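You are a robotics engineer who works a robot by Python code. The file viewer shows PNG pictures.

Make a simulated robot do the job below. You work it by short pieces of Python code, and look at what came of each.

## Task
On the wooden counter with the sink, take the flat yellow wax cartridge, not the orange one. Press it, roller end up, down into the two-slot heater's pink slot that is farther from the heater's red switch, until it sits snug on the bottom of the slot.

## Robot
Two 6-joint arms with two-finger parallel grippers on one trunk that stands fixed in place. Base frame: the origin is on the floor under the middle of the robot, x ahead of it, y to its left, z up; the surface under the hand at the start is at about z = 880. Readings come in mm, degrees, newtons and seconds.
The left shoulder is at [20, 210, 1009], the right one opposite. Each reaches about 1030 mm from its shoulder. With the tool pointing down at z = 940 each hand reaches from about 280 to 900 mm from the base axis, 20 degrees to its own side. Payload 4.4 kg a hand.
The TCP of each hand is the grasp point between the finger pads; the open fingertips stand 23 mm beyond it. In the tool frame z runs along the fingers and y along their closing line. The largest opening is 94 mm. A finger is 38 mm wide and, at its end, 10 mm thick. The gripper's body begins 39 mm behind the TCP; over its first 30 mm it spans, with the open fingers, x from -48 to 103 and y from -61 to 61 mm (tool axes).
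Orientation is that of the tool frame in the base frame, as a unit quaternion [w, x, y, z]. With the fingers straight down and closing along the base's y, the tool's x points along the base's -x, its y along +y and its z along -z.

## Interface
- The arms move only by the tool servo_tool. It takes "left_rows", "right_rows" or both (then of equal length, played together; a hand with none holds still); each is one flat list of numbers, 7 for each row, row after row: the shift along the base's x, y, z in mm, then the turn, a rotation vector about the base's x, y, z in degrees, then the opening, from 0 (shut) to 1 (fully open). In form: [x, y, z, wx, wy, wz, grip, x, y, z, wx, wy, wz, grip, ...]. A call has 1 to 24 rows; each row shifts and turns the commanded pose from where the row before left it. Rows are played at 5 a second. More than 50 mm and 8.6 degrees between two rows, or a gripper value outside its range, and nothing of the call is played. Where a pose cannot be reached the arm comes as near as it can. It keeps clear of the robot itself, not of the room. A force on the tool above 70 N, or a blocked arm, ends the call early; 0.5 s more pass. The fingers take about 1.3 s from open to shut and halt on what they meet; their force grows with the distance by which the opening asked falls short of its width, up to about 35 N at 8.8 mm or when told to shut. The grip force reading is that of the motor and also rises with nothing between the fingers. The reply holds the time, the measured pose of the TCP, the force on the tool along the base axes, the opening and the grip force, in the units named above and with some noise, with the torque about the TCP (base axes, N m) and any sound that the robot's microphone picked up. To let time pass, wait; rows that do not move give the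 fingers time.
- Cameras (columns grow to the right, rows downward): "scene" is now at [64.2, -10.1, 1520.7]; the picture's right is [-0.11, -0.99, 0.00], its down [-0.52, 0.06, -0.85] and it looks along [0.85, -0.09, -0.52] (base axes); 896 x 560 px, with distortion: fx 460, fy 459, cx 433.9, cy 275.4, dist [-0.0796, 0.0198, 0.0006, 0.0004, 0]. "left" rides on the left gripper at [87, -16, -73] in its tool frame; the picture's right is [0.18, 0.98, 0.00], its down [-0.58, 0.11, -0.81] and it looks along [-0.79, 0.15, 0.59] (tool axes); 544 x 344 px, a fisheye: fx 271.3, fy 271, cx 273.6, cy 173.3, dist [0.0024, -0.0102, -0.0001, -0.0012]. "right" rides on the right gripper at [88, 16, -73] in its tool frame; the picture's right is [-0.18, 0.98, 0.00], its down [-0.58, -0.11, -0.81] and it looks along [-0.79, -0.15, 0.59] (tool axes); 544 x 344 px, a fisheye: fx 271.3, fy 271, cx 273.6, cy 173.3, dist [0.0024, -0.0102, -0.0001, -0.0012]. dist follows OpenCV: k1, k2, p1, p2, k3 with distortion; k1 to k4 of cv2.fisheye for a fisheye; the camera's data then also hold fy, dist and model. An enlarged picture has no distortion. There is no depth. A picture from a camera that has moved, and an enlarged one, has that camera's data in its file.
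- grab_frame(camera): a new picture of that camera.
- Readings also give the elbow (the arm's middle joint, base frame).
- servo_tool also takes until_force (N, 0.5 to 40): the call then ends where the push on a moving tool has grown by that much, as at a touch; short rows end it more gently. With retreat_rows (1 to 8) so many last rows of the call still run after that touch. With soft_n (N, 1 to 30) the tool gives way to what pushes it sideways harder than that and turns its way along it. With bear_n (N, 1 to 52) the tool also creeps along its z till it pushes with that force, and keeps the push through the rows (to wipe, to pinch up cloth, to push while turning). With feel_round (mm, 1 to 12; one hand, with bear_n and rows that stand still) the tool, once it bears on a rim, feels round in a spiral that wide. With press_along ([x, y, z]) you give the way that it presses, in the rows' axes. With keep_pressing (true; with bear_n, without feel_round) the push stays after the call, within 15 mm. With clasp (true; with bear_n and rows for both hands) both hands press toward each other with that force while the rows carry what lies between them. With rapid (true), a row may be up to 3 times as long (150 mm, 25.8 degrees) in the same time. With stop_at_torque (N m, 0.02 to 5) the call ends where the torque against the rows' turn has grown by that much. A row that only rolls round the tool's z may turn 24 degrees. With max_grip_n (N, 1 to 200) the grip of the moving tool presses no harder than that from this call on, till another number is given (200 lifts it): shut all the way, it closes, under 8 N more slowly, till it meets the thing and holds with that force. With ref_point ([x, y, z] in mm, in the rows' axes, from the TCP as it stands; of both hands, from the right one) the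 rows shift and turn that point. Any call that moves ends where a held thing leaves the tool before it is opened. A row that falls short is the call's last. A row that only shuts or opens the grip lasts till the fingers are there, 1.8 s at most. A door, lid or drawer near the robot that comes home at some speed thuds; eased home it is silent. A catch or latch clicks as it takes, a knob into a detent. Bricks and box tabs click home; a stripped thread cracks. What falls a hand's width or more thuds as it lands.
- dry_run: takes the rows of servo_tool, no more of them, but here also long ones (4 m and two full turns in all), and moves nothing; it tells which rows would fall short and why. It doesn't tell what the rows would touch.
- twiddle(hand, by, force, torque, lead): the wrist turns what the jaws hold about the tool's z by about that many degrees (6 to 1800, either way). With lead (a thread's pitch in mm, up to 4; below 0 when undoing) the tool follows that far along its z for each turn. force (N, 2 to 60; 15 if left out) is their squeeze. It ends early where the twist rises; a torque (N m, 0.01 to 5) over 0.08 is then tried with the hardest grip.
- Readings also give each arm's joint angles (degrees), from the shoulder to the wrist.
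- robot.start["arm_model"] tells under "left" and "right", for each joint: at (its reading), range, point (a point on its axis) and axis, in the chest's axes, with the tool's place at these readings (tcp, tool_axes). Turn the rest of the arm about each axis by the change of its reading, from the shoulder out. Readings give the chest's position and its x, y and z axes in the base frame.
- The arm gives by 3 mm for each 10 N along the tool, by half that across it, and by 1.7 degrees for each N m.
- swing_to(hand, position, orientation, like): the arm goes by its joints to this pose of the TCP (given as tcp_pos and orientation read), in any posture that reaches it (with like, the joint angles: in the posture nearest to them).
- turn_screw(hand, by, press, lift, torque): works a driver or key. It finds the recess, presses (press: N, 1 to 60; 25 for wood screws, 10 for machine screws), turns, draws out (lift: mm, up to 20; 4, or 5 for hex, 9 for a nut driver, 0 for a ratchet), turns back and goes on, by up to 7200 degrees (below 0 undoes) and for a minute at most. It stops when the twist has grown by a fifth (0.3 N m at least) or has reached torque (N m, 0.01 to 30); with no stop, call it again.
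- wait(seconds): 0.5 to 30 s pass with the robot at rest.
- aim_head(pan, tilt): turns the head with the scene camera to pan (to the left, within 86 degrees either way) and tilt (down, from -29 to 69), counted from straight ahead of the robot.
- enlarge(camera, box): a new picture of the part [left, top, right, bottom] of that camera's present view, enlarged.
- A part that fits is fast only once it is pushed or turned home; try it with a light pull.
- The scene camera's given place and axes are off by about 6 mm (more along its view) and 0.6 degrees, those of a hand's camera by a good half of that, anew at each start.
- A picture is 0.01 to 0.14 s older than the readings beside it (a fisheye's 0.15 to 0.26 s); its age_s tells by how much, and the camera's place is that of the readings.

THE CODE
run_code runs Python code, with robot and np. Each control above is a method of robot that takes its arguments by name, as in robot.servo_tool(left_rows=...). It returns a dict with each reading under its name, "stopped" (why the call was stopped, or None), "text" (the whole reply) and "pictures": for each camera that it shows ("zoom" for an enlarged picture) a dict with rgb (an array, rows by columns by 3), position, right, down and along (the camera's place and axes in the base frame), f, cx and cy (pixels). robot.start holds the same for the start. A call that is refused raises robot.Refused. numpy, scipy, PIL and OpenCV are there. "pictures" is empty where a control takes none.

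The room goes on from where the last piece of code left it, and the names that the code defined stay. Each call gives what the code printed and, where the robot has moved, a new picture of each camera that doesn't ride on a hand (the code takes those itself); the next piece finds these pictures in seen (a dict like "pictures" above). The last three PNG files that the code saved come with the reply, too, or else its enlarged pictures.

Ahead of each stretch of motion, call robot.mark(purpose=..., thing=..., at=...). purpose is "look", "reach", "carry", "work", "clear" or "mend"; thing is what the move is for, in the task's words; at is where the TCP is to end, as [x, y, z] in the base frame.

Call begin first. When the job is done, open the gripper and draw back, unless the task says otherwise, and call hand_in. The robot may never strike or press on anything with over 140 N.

Request:
begin()

```text
The code runs in /workdir/runs/start0.
t: 0.0
left_tcp_pos: [594.4, 271.1, 1163.6]
left_orientation: [0.0, 0.001, 1.0, -0.002]
left_ft_force: [0.0, 0.4, 0.2]
left_torque: [-0.02, -0.01, -0.02]
left_grip_width: 93.9
left_finger_force: 0.1
left_joint angles: [-12.2, 21.2, 0.0, 92.3, -20.5, 71.9, 19.5]
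left_elbow: [222.1, 312.6, 1415.7]
right_tcp_pos: [530.0, -231.2, 1219.0]
right_orientation: [0.001, 0.0, 1.0, 0.0]
right_ft_force: [-0.3, -0.6, 0.1]
right_torque: [-0.01, -0.01, 0.01]
right_grip_width: 93.8
right_finger_force: 0.0
right_joint angles: [-19.8, 13.5, 0.0, 97.9, -19.4, 76.4, 25.7]
right_elbow: [157.1, -316.6, 1442.4]
chest position: [-0.2, -0.9, 1008.9]
chest axes: [[1.0, 0.0, 0.0], [0.0, 1.0, 0.0], [0.0, 0.0, 1.0]]
head pan, tilt: [-6.1, 31.6]
at 0 s; pictures: scene
```

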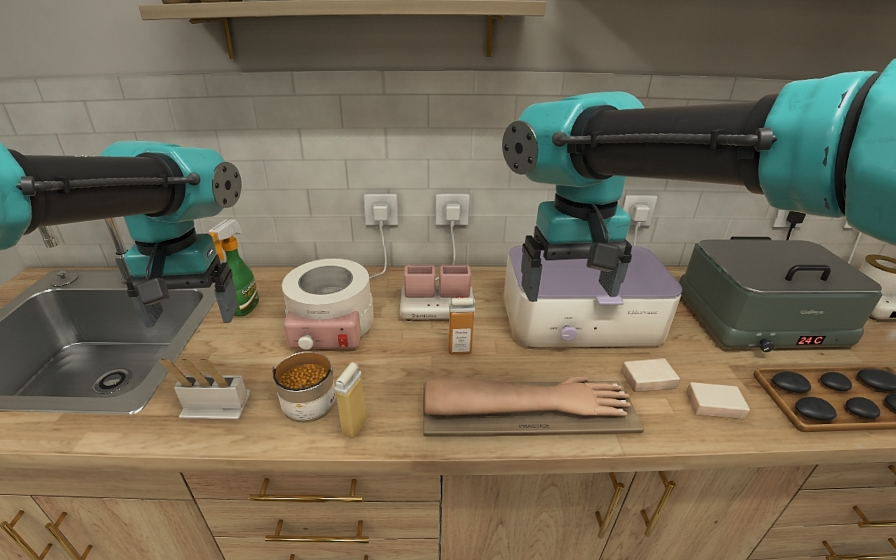

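```python
from PIL import Image
print(robot.start.keys())
print(robot.start['arm_model'])
def sv(p,name):
    Image.fromarray(p['rgb']).save(name)
def info(p):
    return {k:v for k,v in p.items() if k!='rgb'}
sc=robot.start['pictures']['scene']
print(info(sc))
z1=robot.enlarge(camera='scene',box=[380,245,500,365])['pictures']['zoom']; sv(z1,'z1.png'); print(info(z1), z1['rgb'].shape)
z2=robot.enlarge(camera='scene',box=[295,345,405,455])['pictures']['zoom']; sv(z2,'z2.png'); print(info(z2))
```

```text
dict_keys(['stopped', 'text', 't', 'left_tcp_pos', 'left_orientation', 'left_ft_force', 'left_torque', 'left_grip_width', 'left_finger_force', 'left_joint angles', 'left_elbow', 'right_tcp_pos', 'right_orientation', 'right_ft_force', 'right_torque', 'right_grip_width', 'right_finger_force', 'right_joint angles', 'right_elbow', 'chest position', 'chest axes', 'head pan, tilt', 'pictures', 'arm_model'])
{'left': {'at': [-12.18, 21.24, 0.0, 92.31, -20.51, 71.88, 19.49], 'range': [[-129.0, 129.0], [-84.0, 118.0], [0.0, 0.0], [2.0, 147.0], [-164.0, 164.0], [-115.0, 115.0], [-172.0, 172.0]], 'point': [[20.0, 148.4, -167.7], [20.0, 209.6, 0.0], [69.7, 244.4, 126.5], [222.9, 312.8, 410.5], [345.2, 284.7, 410.4], [594.5, 271.0, 332.4], [594.6, 270.9, 262.4]], 'axis': [[0.0, 0.3429, 0.9394], [0.2109, 0.9182, -0.3352], [0.0, 0.0, 0.0], [0.2109, 0.9182, -0.3352], [-0.8961, 0.3186, 0.309], [0.3344, 0.9424, -0.0021], [-0.0013, 0.0027, 1.0]], 'slides': [False, False, False, False, False, False, False], 'tcp': [594.7, 270.6, 155.4], 'tool_axes': [[-1.0, 0.0008, -0.0013], [0.0008, 1.0, -0.0027], [0.0013, -0.0027, -1.0]]}, 'right': {'at': [-19.83, 13.5, 0.0, 97.94, -19.38, 76.4, 25.73], 'range': [[-129.0, 129.0], [-84.0, 118.0], [0.0, 0.0], [2.0, 147.0], [-164.0, 164.0], [-115.0, 115.0],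 [-172.0, 172.0]], 'point': [[20.0, -148.4, -167.7], [20.0, -209.6, 0.0], [50.8, -246.0, 131.9], [160.2, -314.7, 435.5], [278.1, -273.0, 445.2], [529.3, -230.4, 385.9], [529.3, -230.4, 315.9]], 'axis': [[0.0, 0.3429, -0.9394], [-0.3392, 0.8837, 0.3226], [0.0, 0.0, 0.0], [-0.3392, 0.8837, 0.3226], [0.8756, 0.4219, -0.2352], [-0.4341, 0.9009, 0.0001], [-0.0001, 0.0001, -1.0]], 'slides': [False, False, False, False, False, False, False], 'tcp': [529.3, -230.4, 208.9], 'tool_axes': [[-1.0, 0.0001, 0.0001], [0.0001, 1.0, 0.0001], [-0.0001, 0.0001, -1.0]]}}
{'position': array([  64.2,  -10.1, 1520.7]), 'right': array([-0.106 , -0.9944,  0.    ]), 'down': array([-0.5214,  0.0556, -0.8515]), 'along': array([ 0.8467, -0.0902, -0.5243]), 'f': 460.0, 'cx': 433.9, 'cy': 275.4, 'fy': 459.0, 'dist': array([-0.0796,  0.0198,  0.0006,  0.0004,  0.    ]), 'model': 'radial', 'age_s': 0.014}
{'position': array([  64.2,  -10.1, 1520.7]), 'right': array([-0.106 , -0.9944,  0.    ]), 'down': array([-0.5214,  0.0556, -0.8515]), 'along': array([ 0.8467, -0.0902, -0.5243]), 'f': 2145.1, 'cx': 419.1, 'cy': 142.5, 'age_s': 0.014} (563, 896, 3)
{'position': array([  64.2,  -10.1, 1520.7]), 'right': array([-0.106 , -0.9944,  0.    ]), 'down': array([-0.5214,  0.0556, -0.8515]), 'along': array([ 0.8467, -0.0902, -0.5243]), 'f': 2283.7, 'cx': 871.3, 'cy': -347.1, 'age_s': 0.014}
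at 0 s; pictures: z1.png, z2.png
```

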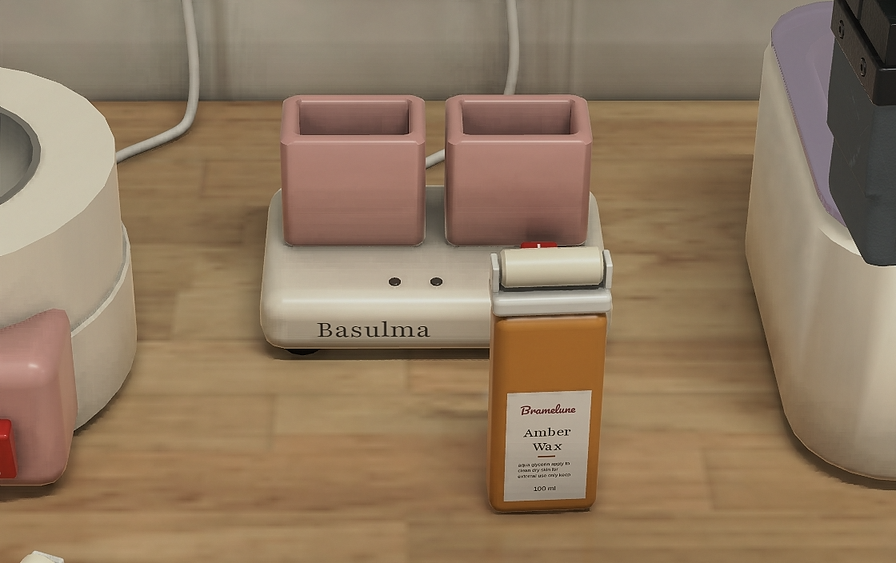

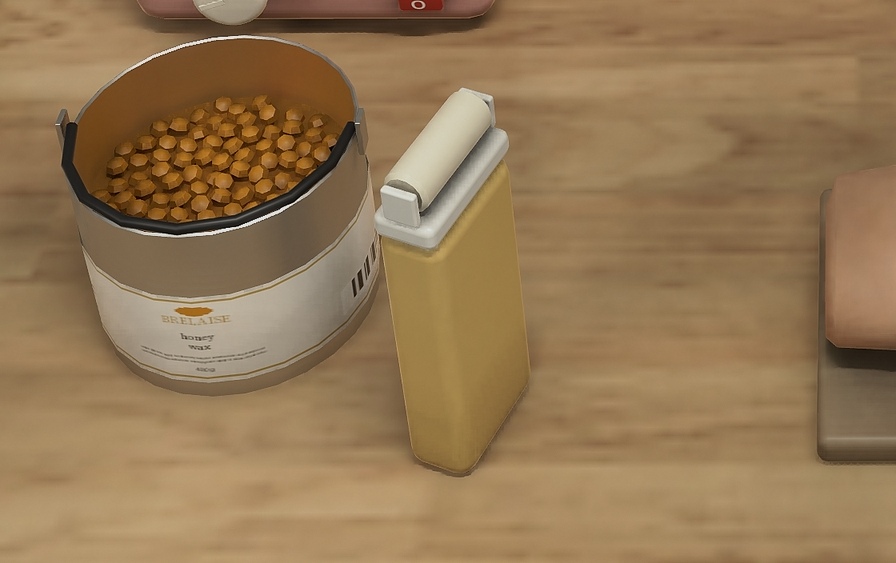

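```python
L0=robot.grab_frame(camera='left')['pictures']['left']; R0=robot.grab_frame(camera='right')['pictures']['right']
print(info(L0)); print(info(R0))
Image.fromarray(np.vstack([L0['rgb'],R0['rgb']])).resize((1088,1376)).save('h0.png')
z3=robot.enlarge(camera='scene',box=[395,255,480,310])['pictures']['zoom']; sv(z3,'z3.png'); print(info(z3))
```

```text
{'position': array([ 508.4,  254.3, 1236.9]), 'right': array([-0.183 ,  0.9832, -0.0042]), 'down': array([0.5801, 0.1115, 0.8069]), 'along': array([ 0.7937,  0.1452, -0.5908]), 'f': 271.3, 'cx': 273.6, 'cy': 173.3, 'fy': 271.0, 'dist': array([ 0.0024, -0.0102, -0.0001, -0.0012]), 'model': 'fisheye', 'age_s': 0.235}
{'position': array([ 441.7, -214.6, 1291.2]), 'right': array([0.1837, 0.983 , 0.0012]), 'down': array([ 0.5811, -0.1096,  0.8065]), 'along': array([ 0.7929, -0.1475, -0.5914]), 'f': 271.3, 'cx': 273.6, 'cy': 173.3, 'fy': 271.0, 'dist': array([ 0.0024, -0.0102, -0.0001, -0.0012]), 'model': 'fisheye', 'age_s': 0.181}
{'position': array([  64.2,  -10.1, 1520.7]), 'right': array([-0.106 , -0.9944,  0.    ]), 'down': array([-0.5214,  0.0556, -0.8515]), 'along': array([ 0.8467, -0.0902, -0.5243]), 'f': 4697.0, 'cx': 411.4, 'cy': 208.9, 'age_s': 0.014}
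at 0 s; pictures: h0.png, z3.png
```

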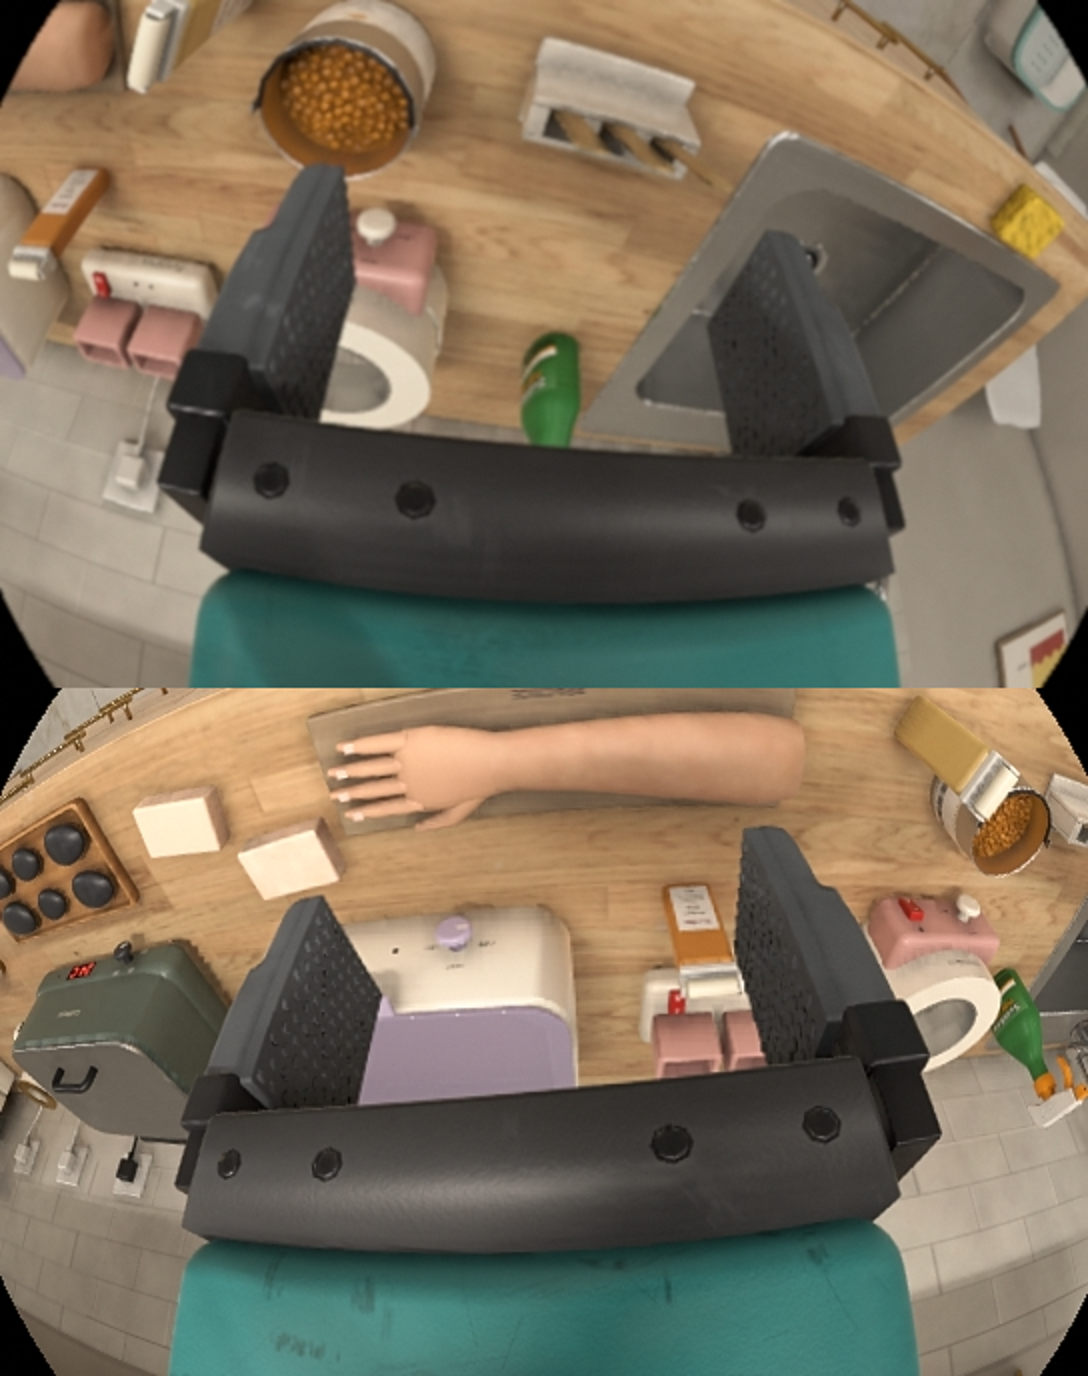

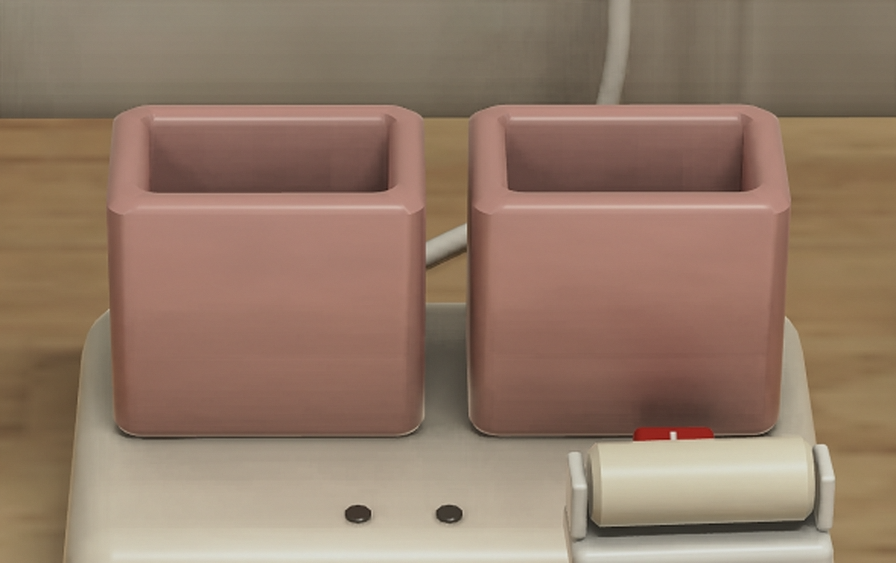

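```python
import cv2
from scipy.spatial.transform import Rotation as Rot
from scipy.optimize import least_squares
def ray(p,u,v):
    f=p['f']; fy=p.get('fy',f)
    K=np.array([[f,0,p['cx']],[0,fy,p['cy']],[0,0,1.]])
    pt=np.array([[[u,v]]],float)
    if p.get('model')=='fisheye':
        n=cv2.fisheye.undistortPoints(pt,K,np.array(p['dist'],float))[0,0]
    elif p.get('model')=='radial':
        n=cv2.undistortPoints(pt,K,np.array(p['dist'],float))[0,0]
    else: n=np.array([(u-p['cx'])/f,(v-p['cy'])/fy])
    d=np.array(p['along'])+n[0]*np.array(p['right'])+n[1]*np.array(p['down'])
    return np.array(p['position'],float), d/np.linalg.norm(d)
def atz(p,u,v,z):
    o,d=ray(p,u,v); return o+d*(z-o[2])/d[2]
def proj(p,P):
    P=np.atleast_2d(np.array(P,float))-np.array(p['position'])
    c=np.stack([P@p['right'],P@p['down'],P@p['along']],1)
    f=p['f']; fy=p.get('fy',f)
    if p.get('model')=='fisheye':
        r=np.hypot(c[:,0],c[:,1]); th=np.arctan2(r,c[:,2]); k=p['dist']
        td=th*(1+k[0]*th**2+k[1]*th**4+k[2]*th**6+k[3]*th**8)
        x=c[:,0]/r*td; y=c[:,1]/r*td
    else:
        x=c[:,0]/c[:,2]; y=c[:,1]/c[:,2]
        if p.get('model')=='radial':
            k=p['dist']; r2=x*x+y*y; s=1+k[0]*r2+k[1]*r2*r2+k[4]*r2**3
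            x,y=x*s+2*k[2]*x*y+k[3]*(r2+2*x*x), y*s+k[2]*(r2+2*y*y)+2*k[3]*x*y
    return np.stack([f*x+p['cx'],fy*y+p['cy']],1)
def tri(obs):
    A=np.zeros((3,3)); b=np.zeros(3); rs=[ray(*o) for o in obs]
    for o,d in rs:
        M=np.eye(3)-np.outer(d,d); A+=M; b+=M@o
    P=np.linalg.solve(A,b)
    return P,[float(np.linalg.norm(np.cross(P-o,d))) for o,d in rs]
np.set_printoptions(precision=1,suppress=True)
for uv in [(413,460),(465,477),(531,385)]: print(atz(z2,*uv,880))
for uv in [(492,512),(594,511)]: print(atz(z1,*uv,880))
for uv in [(300,354)]: print(atz(z1,*uv,880))
zl1=robot.enlarge(camera='left',box=[0,95,130,195])['pictures']['zoom']; sv(zl1,'zl1.png'); print(info(zl1))
zr1=robot.enlarge(camera='right',box=[430,0,530,80])['pictures']['zoom']; sv(zr1,'zr1.png'); print(info(zr1))
zr2=robot.enlarge(camera='right',box=[300,90,400,200])['pictures']['zoom']; sv(zr2,'zr2.png'); print(info(zr2))
```

```text
[595.   90.1 880. ]
[586.1  72.2 880. ]
[623.   50.8 880. ]
[ 783.5 -119.4  880. ]
[ 779.3 -164.6  880. ]
[908.1 -41.2 880. ]
{'position': array([ 508.4,  254.3, 1236.9]), 'right': array([-0.2,  1. , -0. ]), 'down': array([0.6, 0.1, 0.8]), 'along': array([ 0.8,  0.1, -0.6]), 'f': 478.3, 'cx': 824.3, 'cy': 359.0, 'age_s': 0.235}
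{'position': array([ 441.7, -214.6, 1291.2]), 'right': array([0.2, 1. , 0. ]), 'down': array([ 0.6, -0.1,  0.8]), 'along': array([ 0.8, -0.1, -0.6]), 'f': 313.3, 'cx': -128.0, 'cy': 671.7, 'age_s': 0.181}
{'position': array([ 441.7, -214.6, 1291.2]), 'right': array([0.2, 1. , 0. ]), 'down': array([ 0.6, -0.1,  0.8]), 'along': array([ 0.8, -0.1, -0.6]), 'f': 1207.2, 'cx': -101.9, 'cy': 415.0, 'age_s': 0.181}
at 0 s; pictures: zl1.png, zr1.png, zr2.png
```

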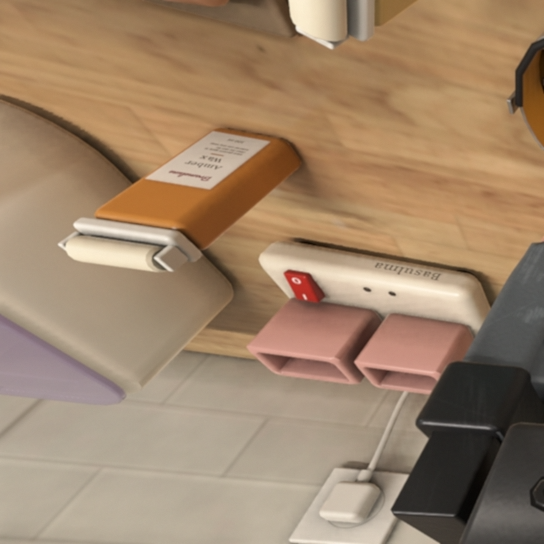

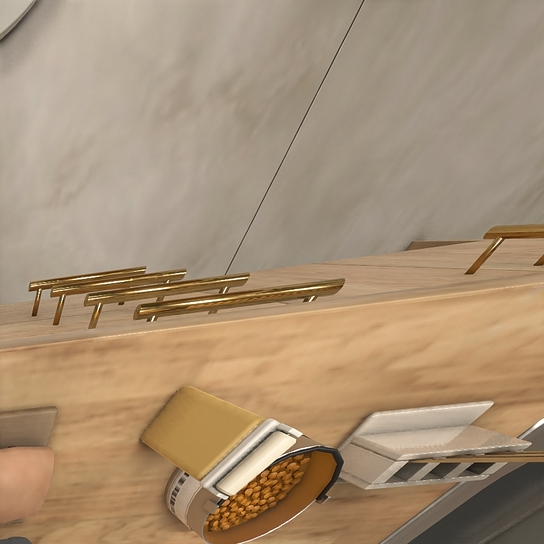

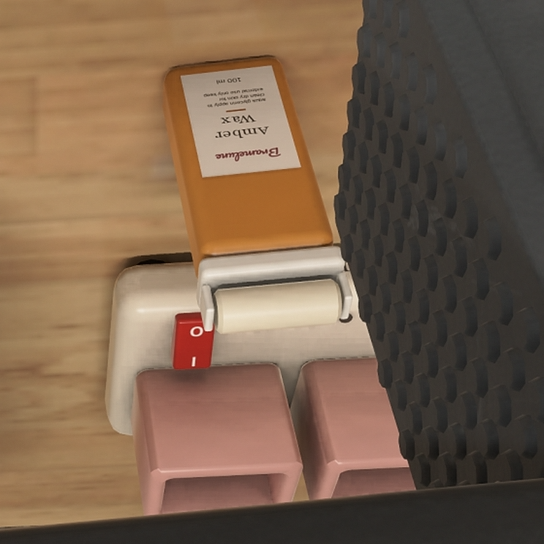

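```python
zl2=robot.enlarge(camera='left',box=[35,140,105,190])['pictures']['zoom']; sv(zl2,'zl2.png'); print(info(zl2))
zl3=robot.enlarge(camera='left',box=[58,0,112,50])['pictures']['zoom']; sv(zl3,'zl3.png'); print(info(zl3))
zr3=robot.enlarge(camera='right',box=[455,15,512,68])['pictures']['zoom']; sv(zr3,'zr3.png'); print(info(zr3))
```

```text
{'position': array([ 508.4,  254.3, 1236.9]), 'right': array([-0.2,  1. , -0. ]), 'down': array([0.6, 0.1, 0.8]), 'along': array([ 0.8,  0.1, -0.6]), 'f': 1062.6, 'cx': 1305.4, 'cy': 317.5, 'age_s': 0.235}
{'position': array([ 508.4,  254.3, 1236.9]), 'right': array([-0.2,  1. , -0. ]), 'down': array([0.6, 0.1, 0.8]), 'along': array([ 0.8,  0.1, -0.6]), 'f': 974.3, 'cx': 1266.6, 'cy': 1057.5, 'age_s': 0.235}
{'position': array([ 441.7, -214.6, 1291.2]), 'right': array([0.2, 1. , 0. ]), 'down': array([ 0.6, -0.1,  0.8]), 'along': array([ 0.8, -0.1, -0.6]), 'f': 812.0, 'cx': -688.2, 'cy': 881.1, 'age_s': 0.181}
at 0 s; pictures: zl2.png, zl3.png, zr3.png
```

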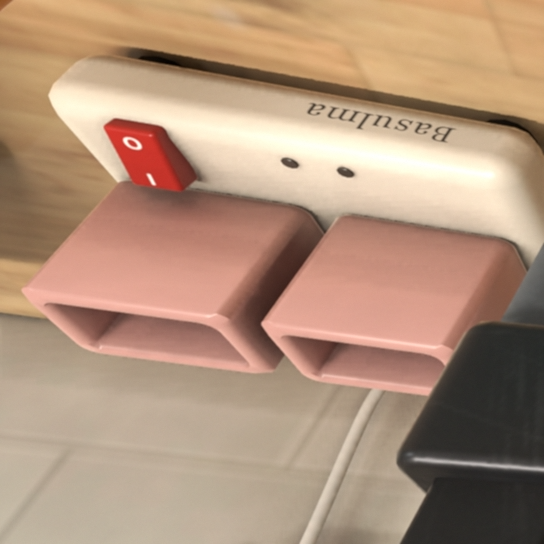

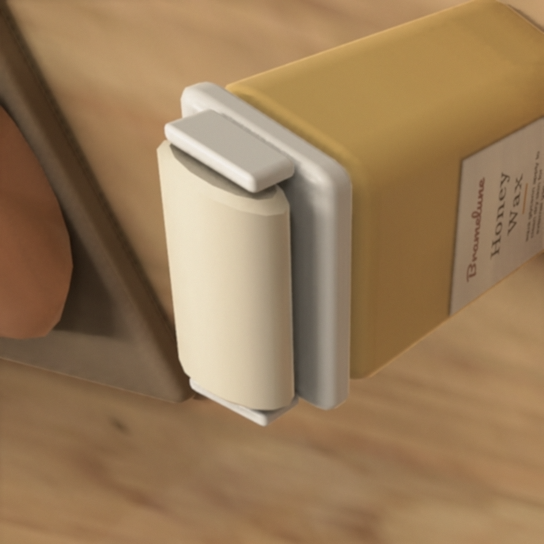

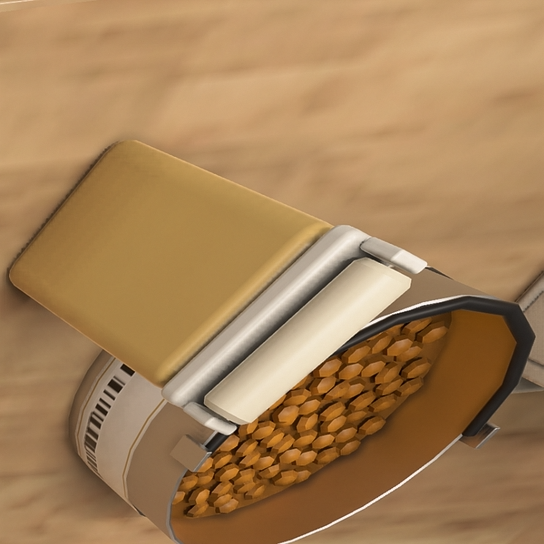

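```python
print('near ear',tri([(z2,399,190),(zl3,212,156),(zr3,420,266)]))
print('far ear',tri([(z2,477,92),(zl3,229,402),(zr3,232,431)]))
print('near ear LR',tri([(zl3,212,156),(zr3,420,266)]))
print('far ear LR',tri([(zl3,229,402),(zr3,232,431)]))
print('lampL',tri([(z3,358,513),(zl2,346,171)]))
print('lampR',tri([(z3,449,513),(zl2,290,162),(zr2,345,318)]))
print('R slot front right corner',tri([(z3,778,210),(zl2,25,291),(zr2,155,474)]))
print('R slot front left corner',tri([(z3,485,211),(zl2,222,317),(zr2,297,465)]))
print('L slot front right corner',tri([(z3,412,211),(zl2,266,323),(zr2,331,464)]))
print('L slot front left corner',tri([(z3,124,211),(zl2,446,347)]))
print('switch I',tri([(z3,674,436),(zl2,152,179),(zr2,194,361)]))
print('bottom near-right corner',tri([(z2,465,477),(zr3,122,141)]))
print('bottom far-right corner',tri([(z2,530,386),(zr3,8,274)]))
z4=robot.enlarge(camera='scene',box=[315,358,385,440])['pictures']['zoom']; sv(z4,'z4.png'); print(info(z4))
```

```text
near ear (array([ 584. ,   81.3, 1013.2]), [2.4203072287259246, 1.504614877271428, 2.4541601143495995])
far ear (array([ 625.8,   59.8, 1013.7]), [2.4388933828836814, 1.6152540381174971, 2.344902796531324])
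near ear LR (array([ 583.5,   82.6, 1012.3]), [1.4820460404917577, 1.4820460404919147])
far ear LR (array([ 625.4,   61.4, 1013.2]), [1.3868649884244484, 1.3868649884246125])
lampL (array([905.3, -87.9, 921.8]), [0.19966207345181025, 0.19966207345164805])
lampR (array([886.7, -97.5, 933.9]), [8.356418738437624, 3.538567675519217, 5.7453561081212206])
R slot front right corner (array([ 926.8, -182.8,  981.5]), [0.4292150868750185, 1.5762357633758535, 1.1566778598846916])
R slot front left corner (array([ 933.3, -118.3,  980.8]), [0.5719409360592591, 1.4640583585173248, 1.6268551783034872])
L slot front right corner (array([ 934.6, -102.8,  981. ]), [0.21682153059999582, 1.2465976590265346, 1.390423055248192])
L slot front left corner (array([944.6, -40.4, 979.4]), [0.19459582119766194, 0.1945958211978128])
switch I (array([ 911.2, -158.3,  931.7]), [1.5304999415686313, 1.1529529595367087, 2.5388403157016888])
bottom near-right corner (array([578.5,  70.5, 887.8]), [1.1179631204878935, 1.1179631204878528])
bottom far-right corner (array([617.8,  50.4, 884.9]), [0.46420656573054575, 0.4642065657307101])
{'position': array([  64.2,  -10.1, 1520.7]), 'right': array([-0.1, -1. ,  0. ]), 'down': array([-0.5,  0.1, -0.9]), 'along': array([ 0.8, -0.1, -0.5]), 'f': 3069.9, 'cx': 1014.7, 'cy': -554.3, 'age_s': 0.014}
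at 0 s; pictures: z4.png
```

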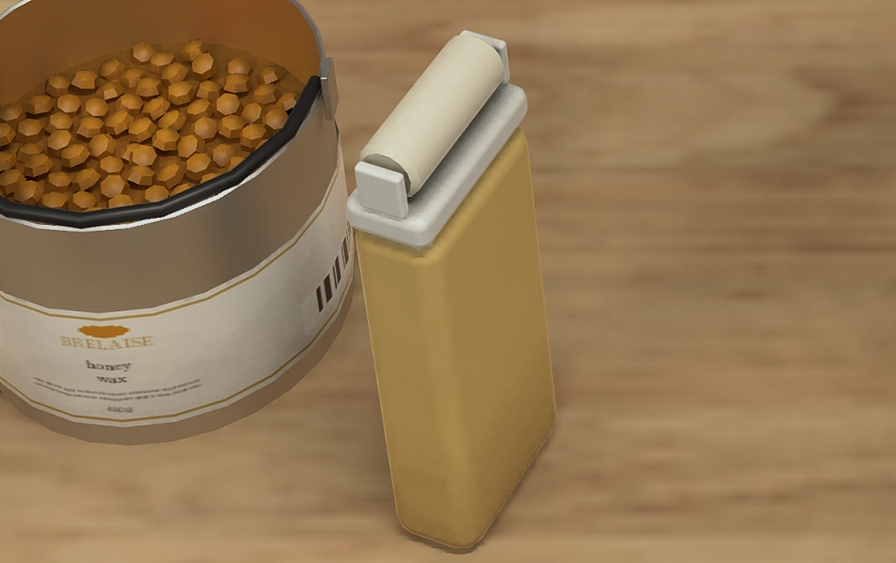

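```python
print('slot rim (z=981)')
for n,uv in dict(inFL=(149,192),inFR=(389,191),inBL=(149,120),inBR=(390,118),oBL=(140,105),oBR=(395,105),oFL=(124,211),oFR=(412,209),RinFL=(508,191),RinFR=(750,190),RoBL=(500,104),RoBR=(750,104)).items(): print(n,atz(z3,*uv,981))
print('collar')
print(tri([(z4,424,226),(zl3,196,88),(zr3,352,229)]))
print(tri([(z4,524,97),(zr3,176,401)]))
print('can ear',tri([(z4,327,62),(zr3,192,462)]))
print('can rim at 955/965')
for z in (950,960):
  print([atz(z2,*uv,z) for uv in [(70,160),(360,115),(230,37),(190,234),(300,190)]])
print('board', atz(z2,820,445,890),atz(z2,822,190,890),'arm',atz(z2,828,330,905),atz(z2,835,190,930))
print('orange ears',tri([(z3,576,465),(zr2,347,309),(zl1,172,262)]),tri([(z3,824,460),(zr2,207,318),(zl1,66,241)]))
AM=robot.start['arm_model']; chest=np.array(robot.start['chest position'])
def fk(h,q,allp=False):
    m=AM[h]; R=np.eye(3); t=np.zeros(3); pts=[]
    for i in range(7):
        ax=np.array(m['axis'][i]); p=np.array(m['point'][i]); pts.append(R@p+t+chest)
        if np.linalg.norm(ax)<.1: continue
        Ri=Rot.from_rotvec(ax/np.linalg.norm(ax)*np.radians(q[i]-m['at'][i])).as_matrix()
        t=R@(p-Ri@p)+t; R=R@Ri
    P=R@np.array(m['tcp'])+t+chest; Rt=R@np.array(m['tool_axes']).T
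    return (P,Rt,pts) if allp else (P,Rt)
def ik(h,P,Rt,q0):
    idx=[0,1,3,4,5,6]; rg=np.array(AM[h]['range'])[idx]
    def f(x):
        q=np.zeros(7); q[idx]=x; p,r=fk(h,q)
        return np.r_[p-P,200*Rot.from_matrix(r@Rt.T).as_rotvec()]
    s=least_squares(f,np.clip(np.array(q0)[idx],rg[:,0]+.1,rg[:,1]-.1),bounds=(rg[:,0],rg[:,1]))
    q=np.zeros(7); q[idx]=s.x; return q,np.linalg.norm(s.fun)
R0m=np.diag([-1.,1,-1])
def ori(head,tilt,roll=0):
    return (Rot.from_euler('z',head,degrees=True)*Rot.from_euler('y',-tilt,degrees=True)).as_matrix()@R0m@Rot.from_euler('z',roll,degrees=True).as_matrix()
qR=robot.start['right_joint angles']
for tilt in (45,50,55,60,65):
    print(tilt)
    for n,P,hd in [('pick',[605,71,980],63),('over',[957,-74,1100],-6.5),('seat',[957,-74,1020],-6.5)]:
        print('  ',n,*ik('right',np.array(P),ori(hd,tilt),qR))
z5=robot.enlarge(camera='scene',box=[500,190,650,310])['pictures']['zoom']; sv(z5,'z5.png')
z6=robot.enlarge(camera='scene',box=[105,220,255,335])['pictures']['zoom']; sv(z6,'z6.png')
```

```text
slot rim (z=981)
inFL [949.  -46.2 981. ]
inFR [943.8 -98.8 981. ]
inBL [980.2 -48.  981. ]
inBR [ 975.3 -102.3  981. ]
oBL [987.1 -46.4 981. ]
oBR [ 981. -104.  981.]
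oFL [941.6 -40.3 981. ]
oFR [ 935.7 -103.1  981. ]
RinFL [ 941.  -124.9  981. ]
RinFR [ 935.8 -178.1  981. ]
RoBL [ 978.9 -127.8  981. ]
RoBR [ 972.8 -184.3  981. ]
collar
(array([579.4,  72.2, 997. ]), [3.1718366857262947, 1.7255797281926613, 3.801289411229578])
(array([ 618.4,   48.9, 1000.6]), [1.0249092180571375, 1.024909218057002])
can ear (array([668.2, 102.5, 967.7]), [3.640469354578713, 3.640469354578905])
can rim at 955/965
[array([678.7, 206.7, 950. ]), array([690.9, 107.6, 950. ]), array([738.6, 159.5, 950. ]), array([638.5, 159.8, 950. ]), array([655.4, 125.1, 950. ])]
[array([667.9, 202.9, 960. ]), array([679.9, 105.6, 960. ]), array([726.8, 156.5, 960. ]), array([628.4, 156.8, 960. ]), array([645. , 122.7, 960. ])]
board [578.4 -47.5 890. ] [696.5 -58.5 890. ] arm [614.4 -53.6 905. ] [655.9 -60.1 930. ]
orange ears (array([ 790.5, -117.8, 1009. ]), [2.6448909208821183, 2.2367988753790473, 0.7270093627198304]) (array([ 783.6, -165.8, 1010.3]), [3.303418928168309, 1.4084886356666655, 1.9361500827697173])
45
   pick [-25.4  40.7   0.  101.1  42.   15.4 -79.8] 2.957001602179139e-13
   over [-18.5  74.5   0.   19.  -41.2  52.5  32.2] 2.224094547686964
   seat [-16.   69.8   0.   41.9 -53.1  38.5  48.3] 3.381540702525013e-13
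50
   pick [-22.9  39.3   0.  120.1 -57.9 -17.3  16.5] 8.736842499711723e-13
   over [-17.8  66.8   0.   38.8 -53.7  40.1  46.8] 2.83320702949302e-13
   seat [-14.9  66.9   0.   51.2 -68.   31.7  63. ] 2.4566263590030287e-13
55
   pick [-22.5  39.7   0.  121.  -52.2 -23.1  10.5] 3.0542348916921894e-13
   over [-16.6  63.5   0.   48.9 -68.3  32.9  61.4] 1.0444996011497917e-13
   seat [-13.3  65.2   0.   57.4 -85.6  27.7  79.7] 4.2146580111657667e-13
60
   pick [-21.8  40.3   0.  121.9 -49.1 -29.1   6.6] 2.0265199798642024e-13
   over [-15.1  61.7   0.   55.5 -85.2  28.7  77.6] 3.29321276145968e-13
   seat [ -11.7   64.3    0.    61.1 -103.2   26.4   95.9] 1.86103859342723e-13
65
   pick [-21.1  41.1   0.  122.7 -47.2 -35.4   3.9] 2.22004700738779e-13
   over [ -13.5   60.7    0.    59.4 -102.4   27.1   93.5] 2.4708038536195613e-13
   seat [ -10.2   64.     0.    62.9 -118.7   26.9  109.8] 5.370563022737659e-13
at 0 s; pictures: z5.png, z6.png
```

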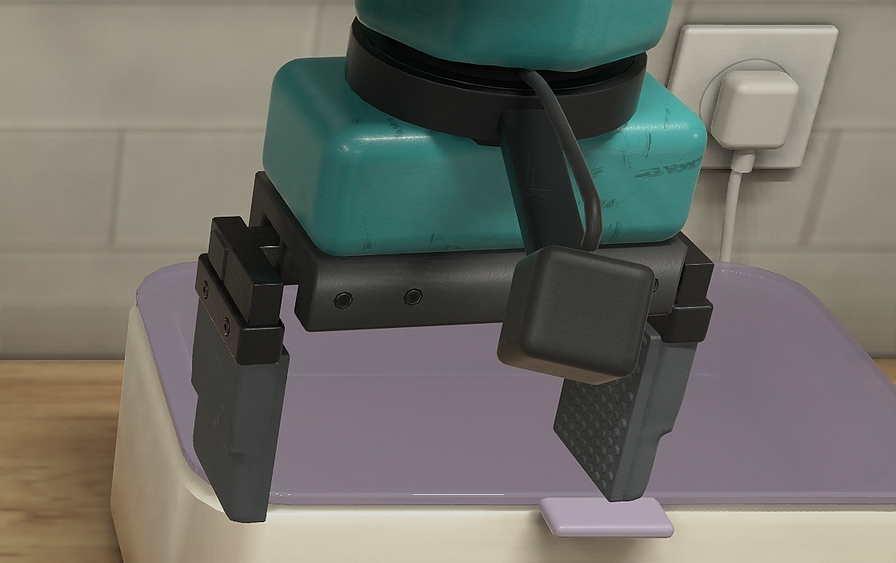

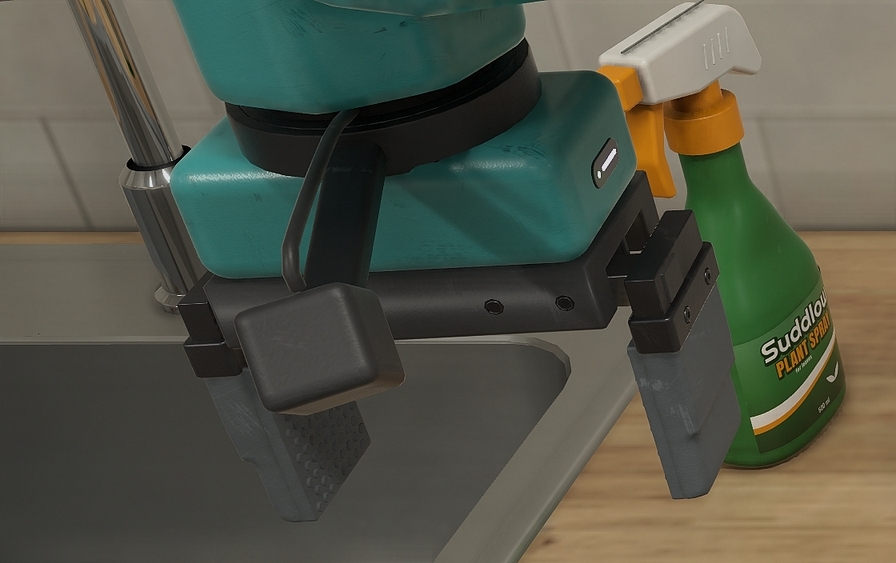

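```python
from scipy.spatial.transform import Slerp
def q2R(q): return Rot.from_quat([q[1],q[2],q[3],q[0]]).as_matrix()
Ps=np.array(robot.start['right_tcp_pos']); Rs=q2R(robot.start['right_orientation'])
def seg(P0,Ra,P1,Rb,n):
    s=Slerp([0,1],Rot.from_matrix([Ra,Rb]))
    return [(P0+(P1-P0)*t,s(t).as_matrix()) for t in np.arange(1,n+1)/n]
for tilt in (46,48,50,52):
    G=np.array([605,70.7,988.]); Rg=ori(62.9,tilt); pre=G-70*Rg[:,2]
    Ro=ori(-5.7,tilt); O=np.array([961,-74,1098.]); up=G+[0,0,100]
    q=np.array(qR); print('tilt',tilt)
    for n,s in [('pre',seg(Ps,Rs,pre,Rg,12)),('G',seg(pre,Rg,G,Rg,4)),('up',seg(G,Rg,up,Rg,4)),('over',seg(up,Rg,O,Ro,12)),('seat',seg(O,Ro,O-[0,0,72],Ro,3))]:
        mx=0;e=0
        for P,Rr in s:
            q1,er=ik('right',P,Rr,q); mx=max(mx,np.abs(q1-q).max()); e=max(e,er); q=q1
        print('  ',n,q,round(mx,1),round(e,2))
```

```text
tilt 46
   pre [-24.4  31.8   0.  106.   37.8  18.6 -75.7] 19.1 0.0
   G [-25.3  40.1   0.  101.   43.8  15.8 -81.3] 2.1 0.0
   up [-29.7  32.7   0.   99.3  24.4  21.7 -57.5] 7.0 0.0
   over [-18.3  74.7   0.   19.1 -41.3  51.   31.7] 29.3 2.43
   seat [-16.   70.2   0.   40.3 -52.5  38.2  46.7] 9.7 0.0
tilt 48
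   pre [-23.2  31.9   0.  105.9  44.7  18.9 -83.3] 20.1 0.0
   G [-24.2  40.1   0.  100.7  51.   16.3 -89.1] 2.1 0.0
   up [-29.1  32.6   0.   99.2  29.6  21.1 -62.9] 7.5 0.0
   over [-18.   71.1   0.   28.1 -45.9  45.6  37.3] 23.9 0.0
   seat [-15.6  68.8   0.   44.7 -58.2  34.9  52.5] 8.0 0.0
tilt 50
   pre [-21.9  31.9   0.  105.9  51.6  19.4 -90.9] 21.6 0.0
   G [-23.1  40.2   0.  100.5  58.1  17.1 -96.9] 2.1 0.0
   up [-28.4  32.6   0.   99.   35.1  20.8 -68.6] 7.9 0.0
   over [-17.7  68.2   0.   35.8 -51.5  40.6  43.7] 59.1 0.0
   seat [-15.1  67.6   0.   48.4 -64.5  32.1  58.7] 5.5 0.0
tilt 52
   pre [-20.5  32.1   0.  106.   58.4  20.2 -98.5] 22.9 0.0
   G [ -21.9   40.3    0.   100.4   65.    18.1 -104.4] 2.1 0.0
   up [-27.6  32.6   0.   98.8  40.9  20.6 -74.7] 8.0 0.0
   over [-17.3  66.4   0.   41.  -57.   37.   49.5] 68.5 4.53
   seat [-14.5  66.7   0.   51.6 -71.3  29.9  65.3] 5.4 0.0
at 0 s; pictures: none, as the robot has not moved
```

```python
tilt=48
G=np.array([605,70.7,988.]); Rg=ori(62.9,tilt); pre=G-70*Rg[:,2]
Ro=ori(-5.7,tilt); O=np.array([961,-74,1098.])
for zz in (100,140):
    up=G+[0,0,zz]; q=np.array([-29.1,32.6,0,99.2,29.6,21.1,-62.9])
    for P,Rr in seg(up,Rg,O,Ro,16):
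        q,er=ik('right',P,Rr,q); print(P,q,round(er,2))
    print()
def rows_from(P0,Ra,poses,grip):
    rows=[]; g=np.broadcast_to(grip,(len(poses),))
    for (P,Rr),gi in zip(poses,g):
        rows+=list(P-P0)+list(np.degrees(Rot.from_matrix(Rr@Ra.T).as_rotvec()))+[gi]; P0=P; Ra=Rr
    return [float(x) for x in rows]
def ease(n,a=0.25):
    t=(np.arange(n)+.5)/n; v=np.minimum(1,np.minimum(t,1-t)/a); return np.cumsum(v)/v.sum()
def eseg(P0,Ra,P1,Rb,n):
    s=Slerp([0,1],Rot.from_matrix([Ra,Rb]))
    return [(P0+(P1-P0)*t,s(min(t,1)).as_matrix()) for t in ease(n)]
def bez(pts,t):
    pts=[np.array(p,float) for p in pts]
    while len(pts)>1: pts=[a+(b-a)*t for a,b in zip(pts,pts[1:])]
    return pts[0]
s=Slerp([0,1],Rot.from_matrix([Rs,Rg]))
path1=[(bez([Ps,pre-90*Rg[:,2],pre],t),s(min(t,1)).as_matrix()) for t in ease(15)]
rows1=rows_from(Ps,Rs,path1,1.0)
print(np.array(rows1).reshape(-1,7))
print(robot.dry_run(right_rows=rows1)['text'])
```

```text
[ 627.2   61.7 1088.6] [-28.4  33.5   0.   97.8  25.1  19.1 -56.3] 0.0
[ 649.5   52.6 1089.2] [-27.7  34.4   0.   96.5  19.4  17.1 -48.5] 0.0
[ 671.8   43.6 1089.9] [-27.1  35.4   0.   95.4  12.2  15.1 -39.2] 0.0
[ 694.    34.5 1090.5] [-26.4  36.5   0.   94.5   3.   13.2 -28. ] 0.0
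[ 716.2   25.5 1091.1] [-25.6  37.7   0.   94.   -8.9  11.4 -14.2] 0.0
[ 738.5   16.4 1091.8] [-24.4  38.8   0.   93.8 -24.1   9.8   2.7] 0.0
[ 760.8    7.4 1092.4] [-22.8  40.1   0.   93.4 -40.7   9.2  20.9] 0.0
[ 783.    -1.6 1093. ] [-21.3  41.7   0.   91.3 -52.3  10.2  33.9] 0.0
[ 805.2  -10.7 1093.6] [-20.4  43.5   0.   88.  -57.5  12.4  41. ] 0.0
[ 827.5  -19.7 1094.2] [-19.7  45.6   0.   83.8 -59.4  15.3  44.7] 0.0
[ 849.8  -28.8 1094.9] [-19.2  48.    0.   78.9 -59.5  18.5  46.8] 0.0
[ 872.   -37.8 1095.5] [-18.8  50.7   0.   73.2 -58.6  22.1  47.7] 0.0
[ 894.2  -46.9 1096.1] [-18.5  53.8   0.   66.6 -57.1  26.1  47.7] 0.0
[ 916.5  -55.9 1096.8] [-18.3  57.5   0.   58.6 -54.9  30.7  46.8] 0.0
[ 938.8  -65.  1097.4] [-18.1  62.3   0.   48.  -51.8  36.2  44.4] 0.0
[ 961.  -74. 1098.] [-18.   71.1   0.   28.1 -45.9  45.6  37.3] 0.0

[ 627.2   61.7 1126.1] [-29.7  31.3   0.   96.2  19.5  22.2 -49.4] 0.0
[ 649.5   52.6 1124.2] [-28.9  32.4   0.   95.   14.5  20.2 -42.6] 0.0
[ 671.8   43.6 1122.4] [-28.1  33.7   0.   93.9   8.3  18.2 -34.5] 0.0
[ 694.    34.5 1120.5] [-27.3  35.    0.   92.9   0.6  16.4 -25. ] 0.0
[ 716.2   25.5 1118.6] [-26.3  36.3   0.   92.   -8.7  14.8 -13.9] 0.0
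[ 738.5   16.4 1116.8] [-25.3  37.7   0.   91.2 -19.7  13.5  -1.1] 0.0
[ 760.8    7.4 1114.9] [-24.   39.3   0.   90.2 -31.5  12.9  12.3] 0.0
[ 783.    -1.6 1113. ] [-22.7  41.    0.   88.4 -42.   13.4  24.3] 0.0
[ 805.2  -10.7 1111.1] [-21.5  42.9   0.   85.6 -49.3  14.9  33.2] 0.0
[ 827.5  -19.7 1109.2] [-20.6  45.1   0.   81.9 -53.5  17.1  39.2] 0.0
[ 849.8  -28.8 1107.4] [-19.9  47.6   0.   77.4 -55.5  19.9  42.9] 0.0
[ 872.   -37.8 1105.5] [-19.3  50.4   0.   72.  -56.   23.2  45.1] 0.0
[ 894.2  -46.9 1103.6] [-18.8  53.6   0.   65.7 -55.4  26.9  46. ] 0.0
[ 916.5  -55.9 1101.8] [-18.5  57.4   0.   57.9 -54.   31.2  45.8] 0.0
[ 938.8  -65.  1099.9] [-18.1  62.3   0.   47.6 -51.4  36.6  44. ] 0.0
[ 961.  -74. 1098.] [-18.   71.1   0.   28.1 -45.9  45.6  37.3] 0.0

[[  0.5   4.6  -2.9   0.3  -0.5   0.7   1. ]
 [  1.5  13.6  -8.7   0.9  -1.5   2.1   1. ]
 [  2.6  22.  -14.1   1.6  -2.5   3.5   1. ]
 [  3.7  29.1 -19.    2.2  -3.6   4.9   1. ]
 [  4.1  29.1 -19.4   2.3  -3.8   5.2   1. ]
 [  4.2  27.  -18.4   2.3  -3.8   5.2   1. ]
 [  4.4  24.8 -17.3   2.3  -3.8   5.2   1. ]
 [  4.6  22.7 -16.3   2.3  -3.8   5.2   1. ]
 [  4.7  20.5 -15.3   2.3  -3.8   5.2   1. ]
 [  4.9  18.4 -14.3   2.3  -3.8   5.2   1. ]
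 [  5.   16.2 -13.3   2.3  -3.8   5.2   1. ]
 [  4.8  13.2 -11.5   2.2  -3.6   4.9   1. ]
 [  3.5   8.3  -7.7   1.6  -2.5   3.5   1. ]
 [  2.1   4.5  -4.4   0.9  -1.5   2.1   1. ]
 [  0.7   1.4  -1.4   0.3  -0.5   0.7   1. ]]
every row is in reach
at 0 s; pictures: scene
```

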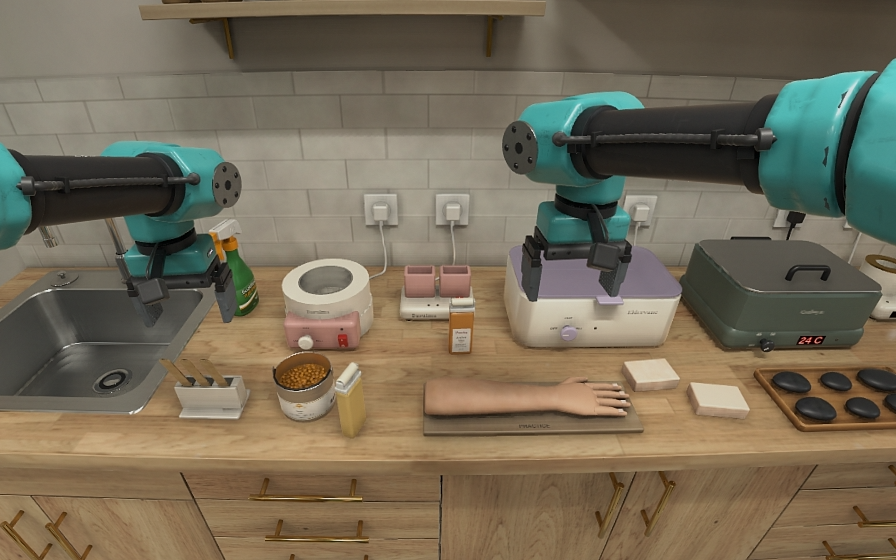

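```python
robot.mark(purpose='reach',thing='yellow wax cartridge',at=[float(x) for x in G])
r=robot.servo_tool(right_rows=rows1); print(r['text'])
cmdP,cmdR=path1[-1]
R1=robot.grab_frame(camera='right')['pictures']['right']; print(info(R1))
Image.fromarray(R1['rgb']).resize((1088,688),Image.LANCZOS).save('r1.png')
```

```text
t: 3.4
left_tcp_pos: [594.5, 270.9, 1163.6]
left_orientation: [0.0, 0.001, 1.0, -0.001]
left_ft_force: [-0.1, 0.0, -0.1]
left_torque: [0.02, 0.01, 0.03]
left_grip_width: 93.9
left_finger_force: 0.1
left_joint angles: [-12.2, 21.2, 0.0, 92.3, -20.5, 71.9, 19.5]
left_elbow: [222.1, 312.6, 1415.7]
right_tcp_pos: [580.7, 25.8, 1033.2]
right_orientation: [0.346, -0.475, 0.781, 0.212]
right_ft_force: [-0.6, 0.2, 0.0]
right_torque: [0.03, 0.03, 0.04]
right_grip_width: 93.8
right_finger_force: 0.0
right_joint angles: [-23.3, 32.0, 0.0, 106.0, 44.2, 18.7, -82.6]
right_elbow: [279.0, -230.9, 1398.7]
right joints allow a turn about the tool's z of: [250.0, -90.0]
chest position: [-0.1, -1.0, 1008.9]
chest axes: [[1.0, -0.0001, -0.0001], [0.0001, 1.0, 0.0001], [0.0001, -0.0001, 1.0]]
head pan, tilt: [-6.1, 31.6]
{'position': array([ 514.2,  -66. , 1018.5]), 'right': array([-0.8,  0.6,  0.1]), 'down': array([ 0. , -0.2,  1. ]), 'along': array([0.6, 0.8, 0.2]), 'f': 271.3, 'cx': 273.6, 'cy': 173.3, 'fy': 271.0, 'dist': array([ 0., -0., -0., -0.]), 'model': 'fisheye', 'age_s': 0.197}
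at 3 s; pictures: scene, r1.png
```

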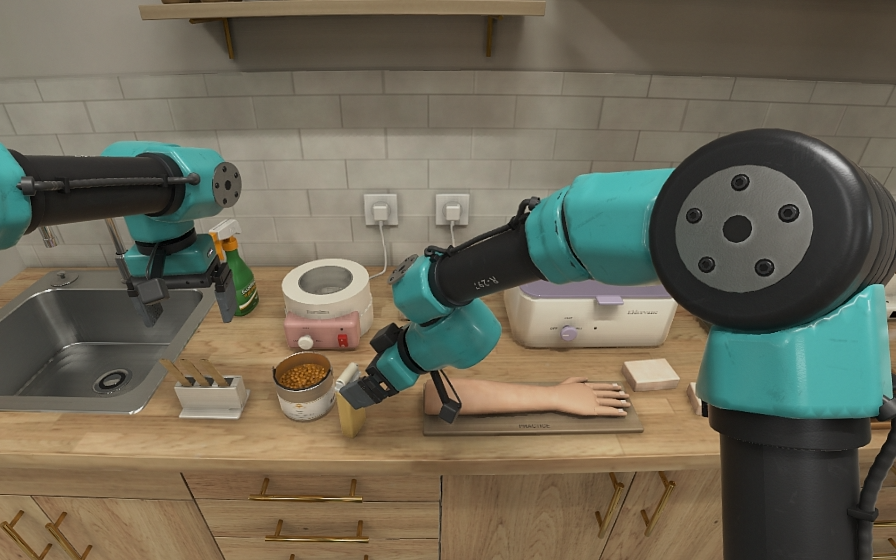

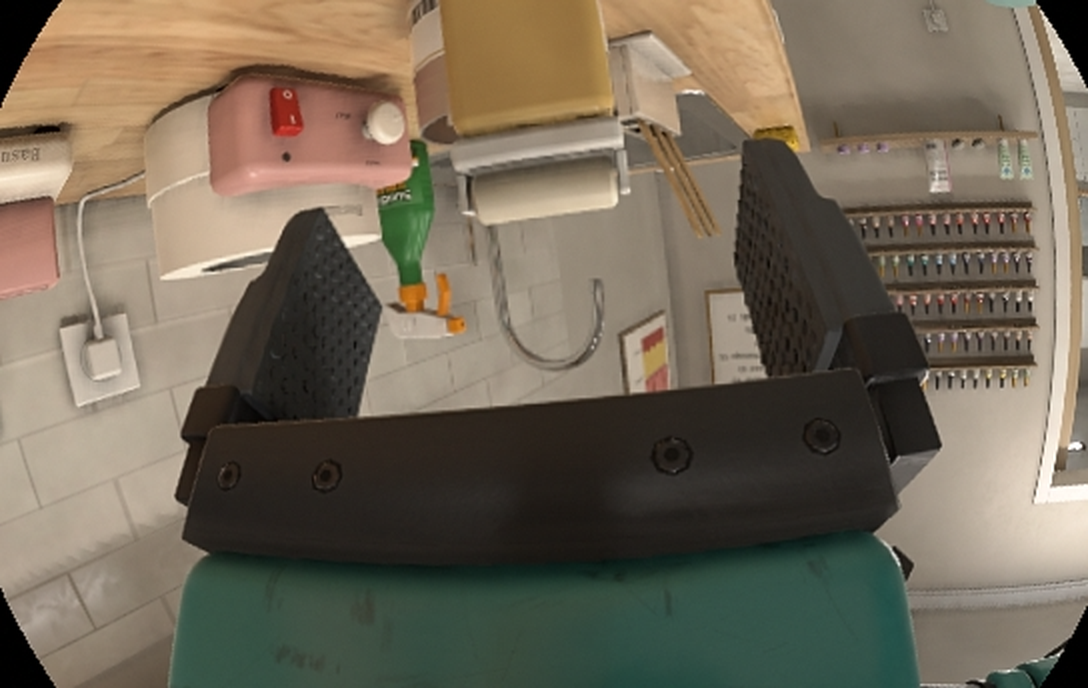

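```python
from PIL import ImageDraw
def overlay(p,polys,name,scale=2):
    im=Image.fromarray(p['rgb']); im=im.resize((int(im.width*scale),int(im.height*scale)),Image.LANCZOS); d=ImageDraw.Draw(im)
    for poly,col in polys:
        uv=(proj(p,poly)+.5)*scale
        if len(uv)==1: d.ellipse([uv[0,0]-3,uv[0,1]-3,uv[0,0]+3,uv[0,1]+3],outline=col)
        else: d.line([tuple(x) for x in uv],fill=col,width=1)
    im.save(name)
def rect(c,Rm,a,b,z): return [np.array(c)+Rm@np.array([sx*a/2,sy*b/2,z]) for sx,sy in [(-1,-1),(-1,1),(1,1),(1,-1),(-1,-1)]]
def box(c,Rm,a,b,z0,z1,col):
    r0=rect(c,Rm,a,b,z0); r1=rect(c,Rm,a,b,z1)
    return [(r0,col),(r1,col)]+[([r0[i],r1[i]],col) for i in range(4)]
def Rz(a): return Rot.from_euler('z',a,degrees=True).as_matrix()
def pads(P,Rm,w):
    return [([P+Rm@np.array([x,s*w/2,z]) for x,z in [(-19,-23),(-19,23),(19,23),(19,-23),(-19,-23)]],'cyan') for s in (-1,1)]
Pm=np.array(r['right_tcp_pos']); Rm=q2R(r['right_orientation'])
za=robot.enlarge(camera='right',box=[120,0,430,220])['pictures']['zoom']
zb=robot.enlarge(camera='right',box=[210,10,330,125])['pictures']['zoom']
C=np.array([605,70.7,882.]); 
pol=box(C,Rz(62.9),23,49,0,108,'red')+box(C,Rz(62.9),25,51,108,117,'blue')+[([[584,81.3,1013.2]],'lime'),([[625.8,59.8,1013.7]],'lime')]+pads(Pm,Rm,93.8)
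overlay(za,pol,'za.png'); overlay(zb,pol,'zb.png'); print(info(zb))
```

```text
{'position': array([ 514.2,  -66. , 1018.5]), 'right': array([-0.8,  0.6,  0.1]), 'down': array([ 0. , -0.2,  1. ]), 'along': array([0.6, 0.8, 0.2]), 'f': 1038.1, 'cx': 288.6, 'cy': 730.8, 'age_s': 0.197}
at 3 s; pictures: za.png, zb.png
```

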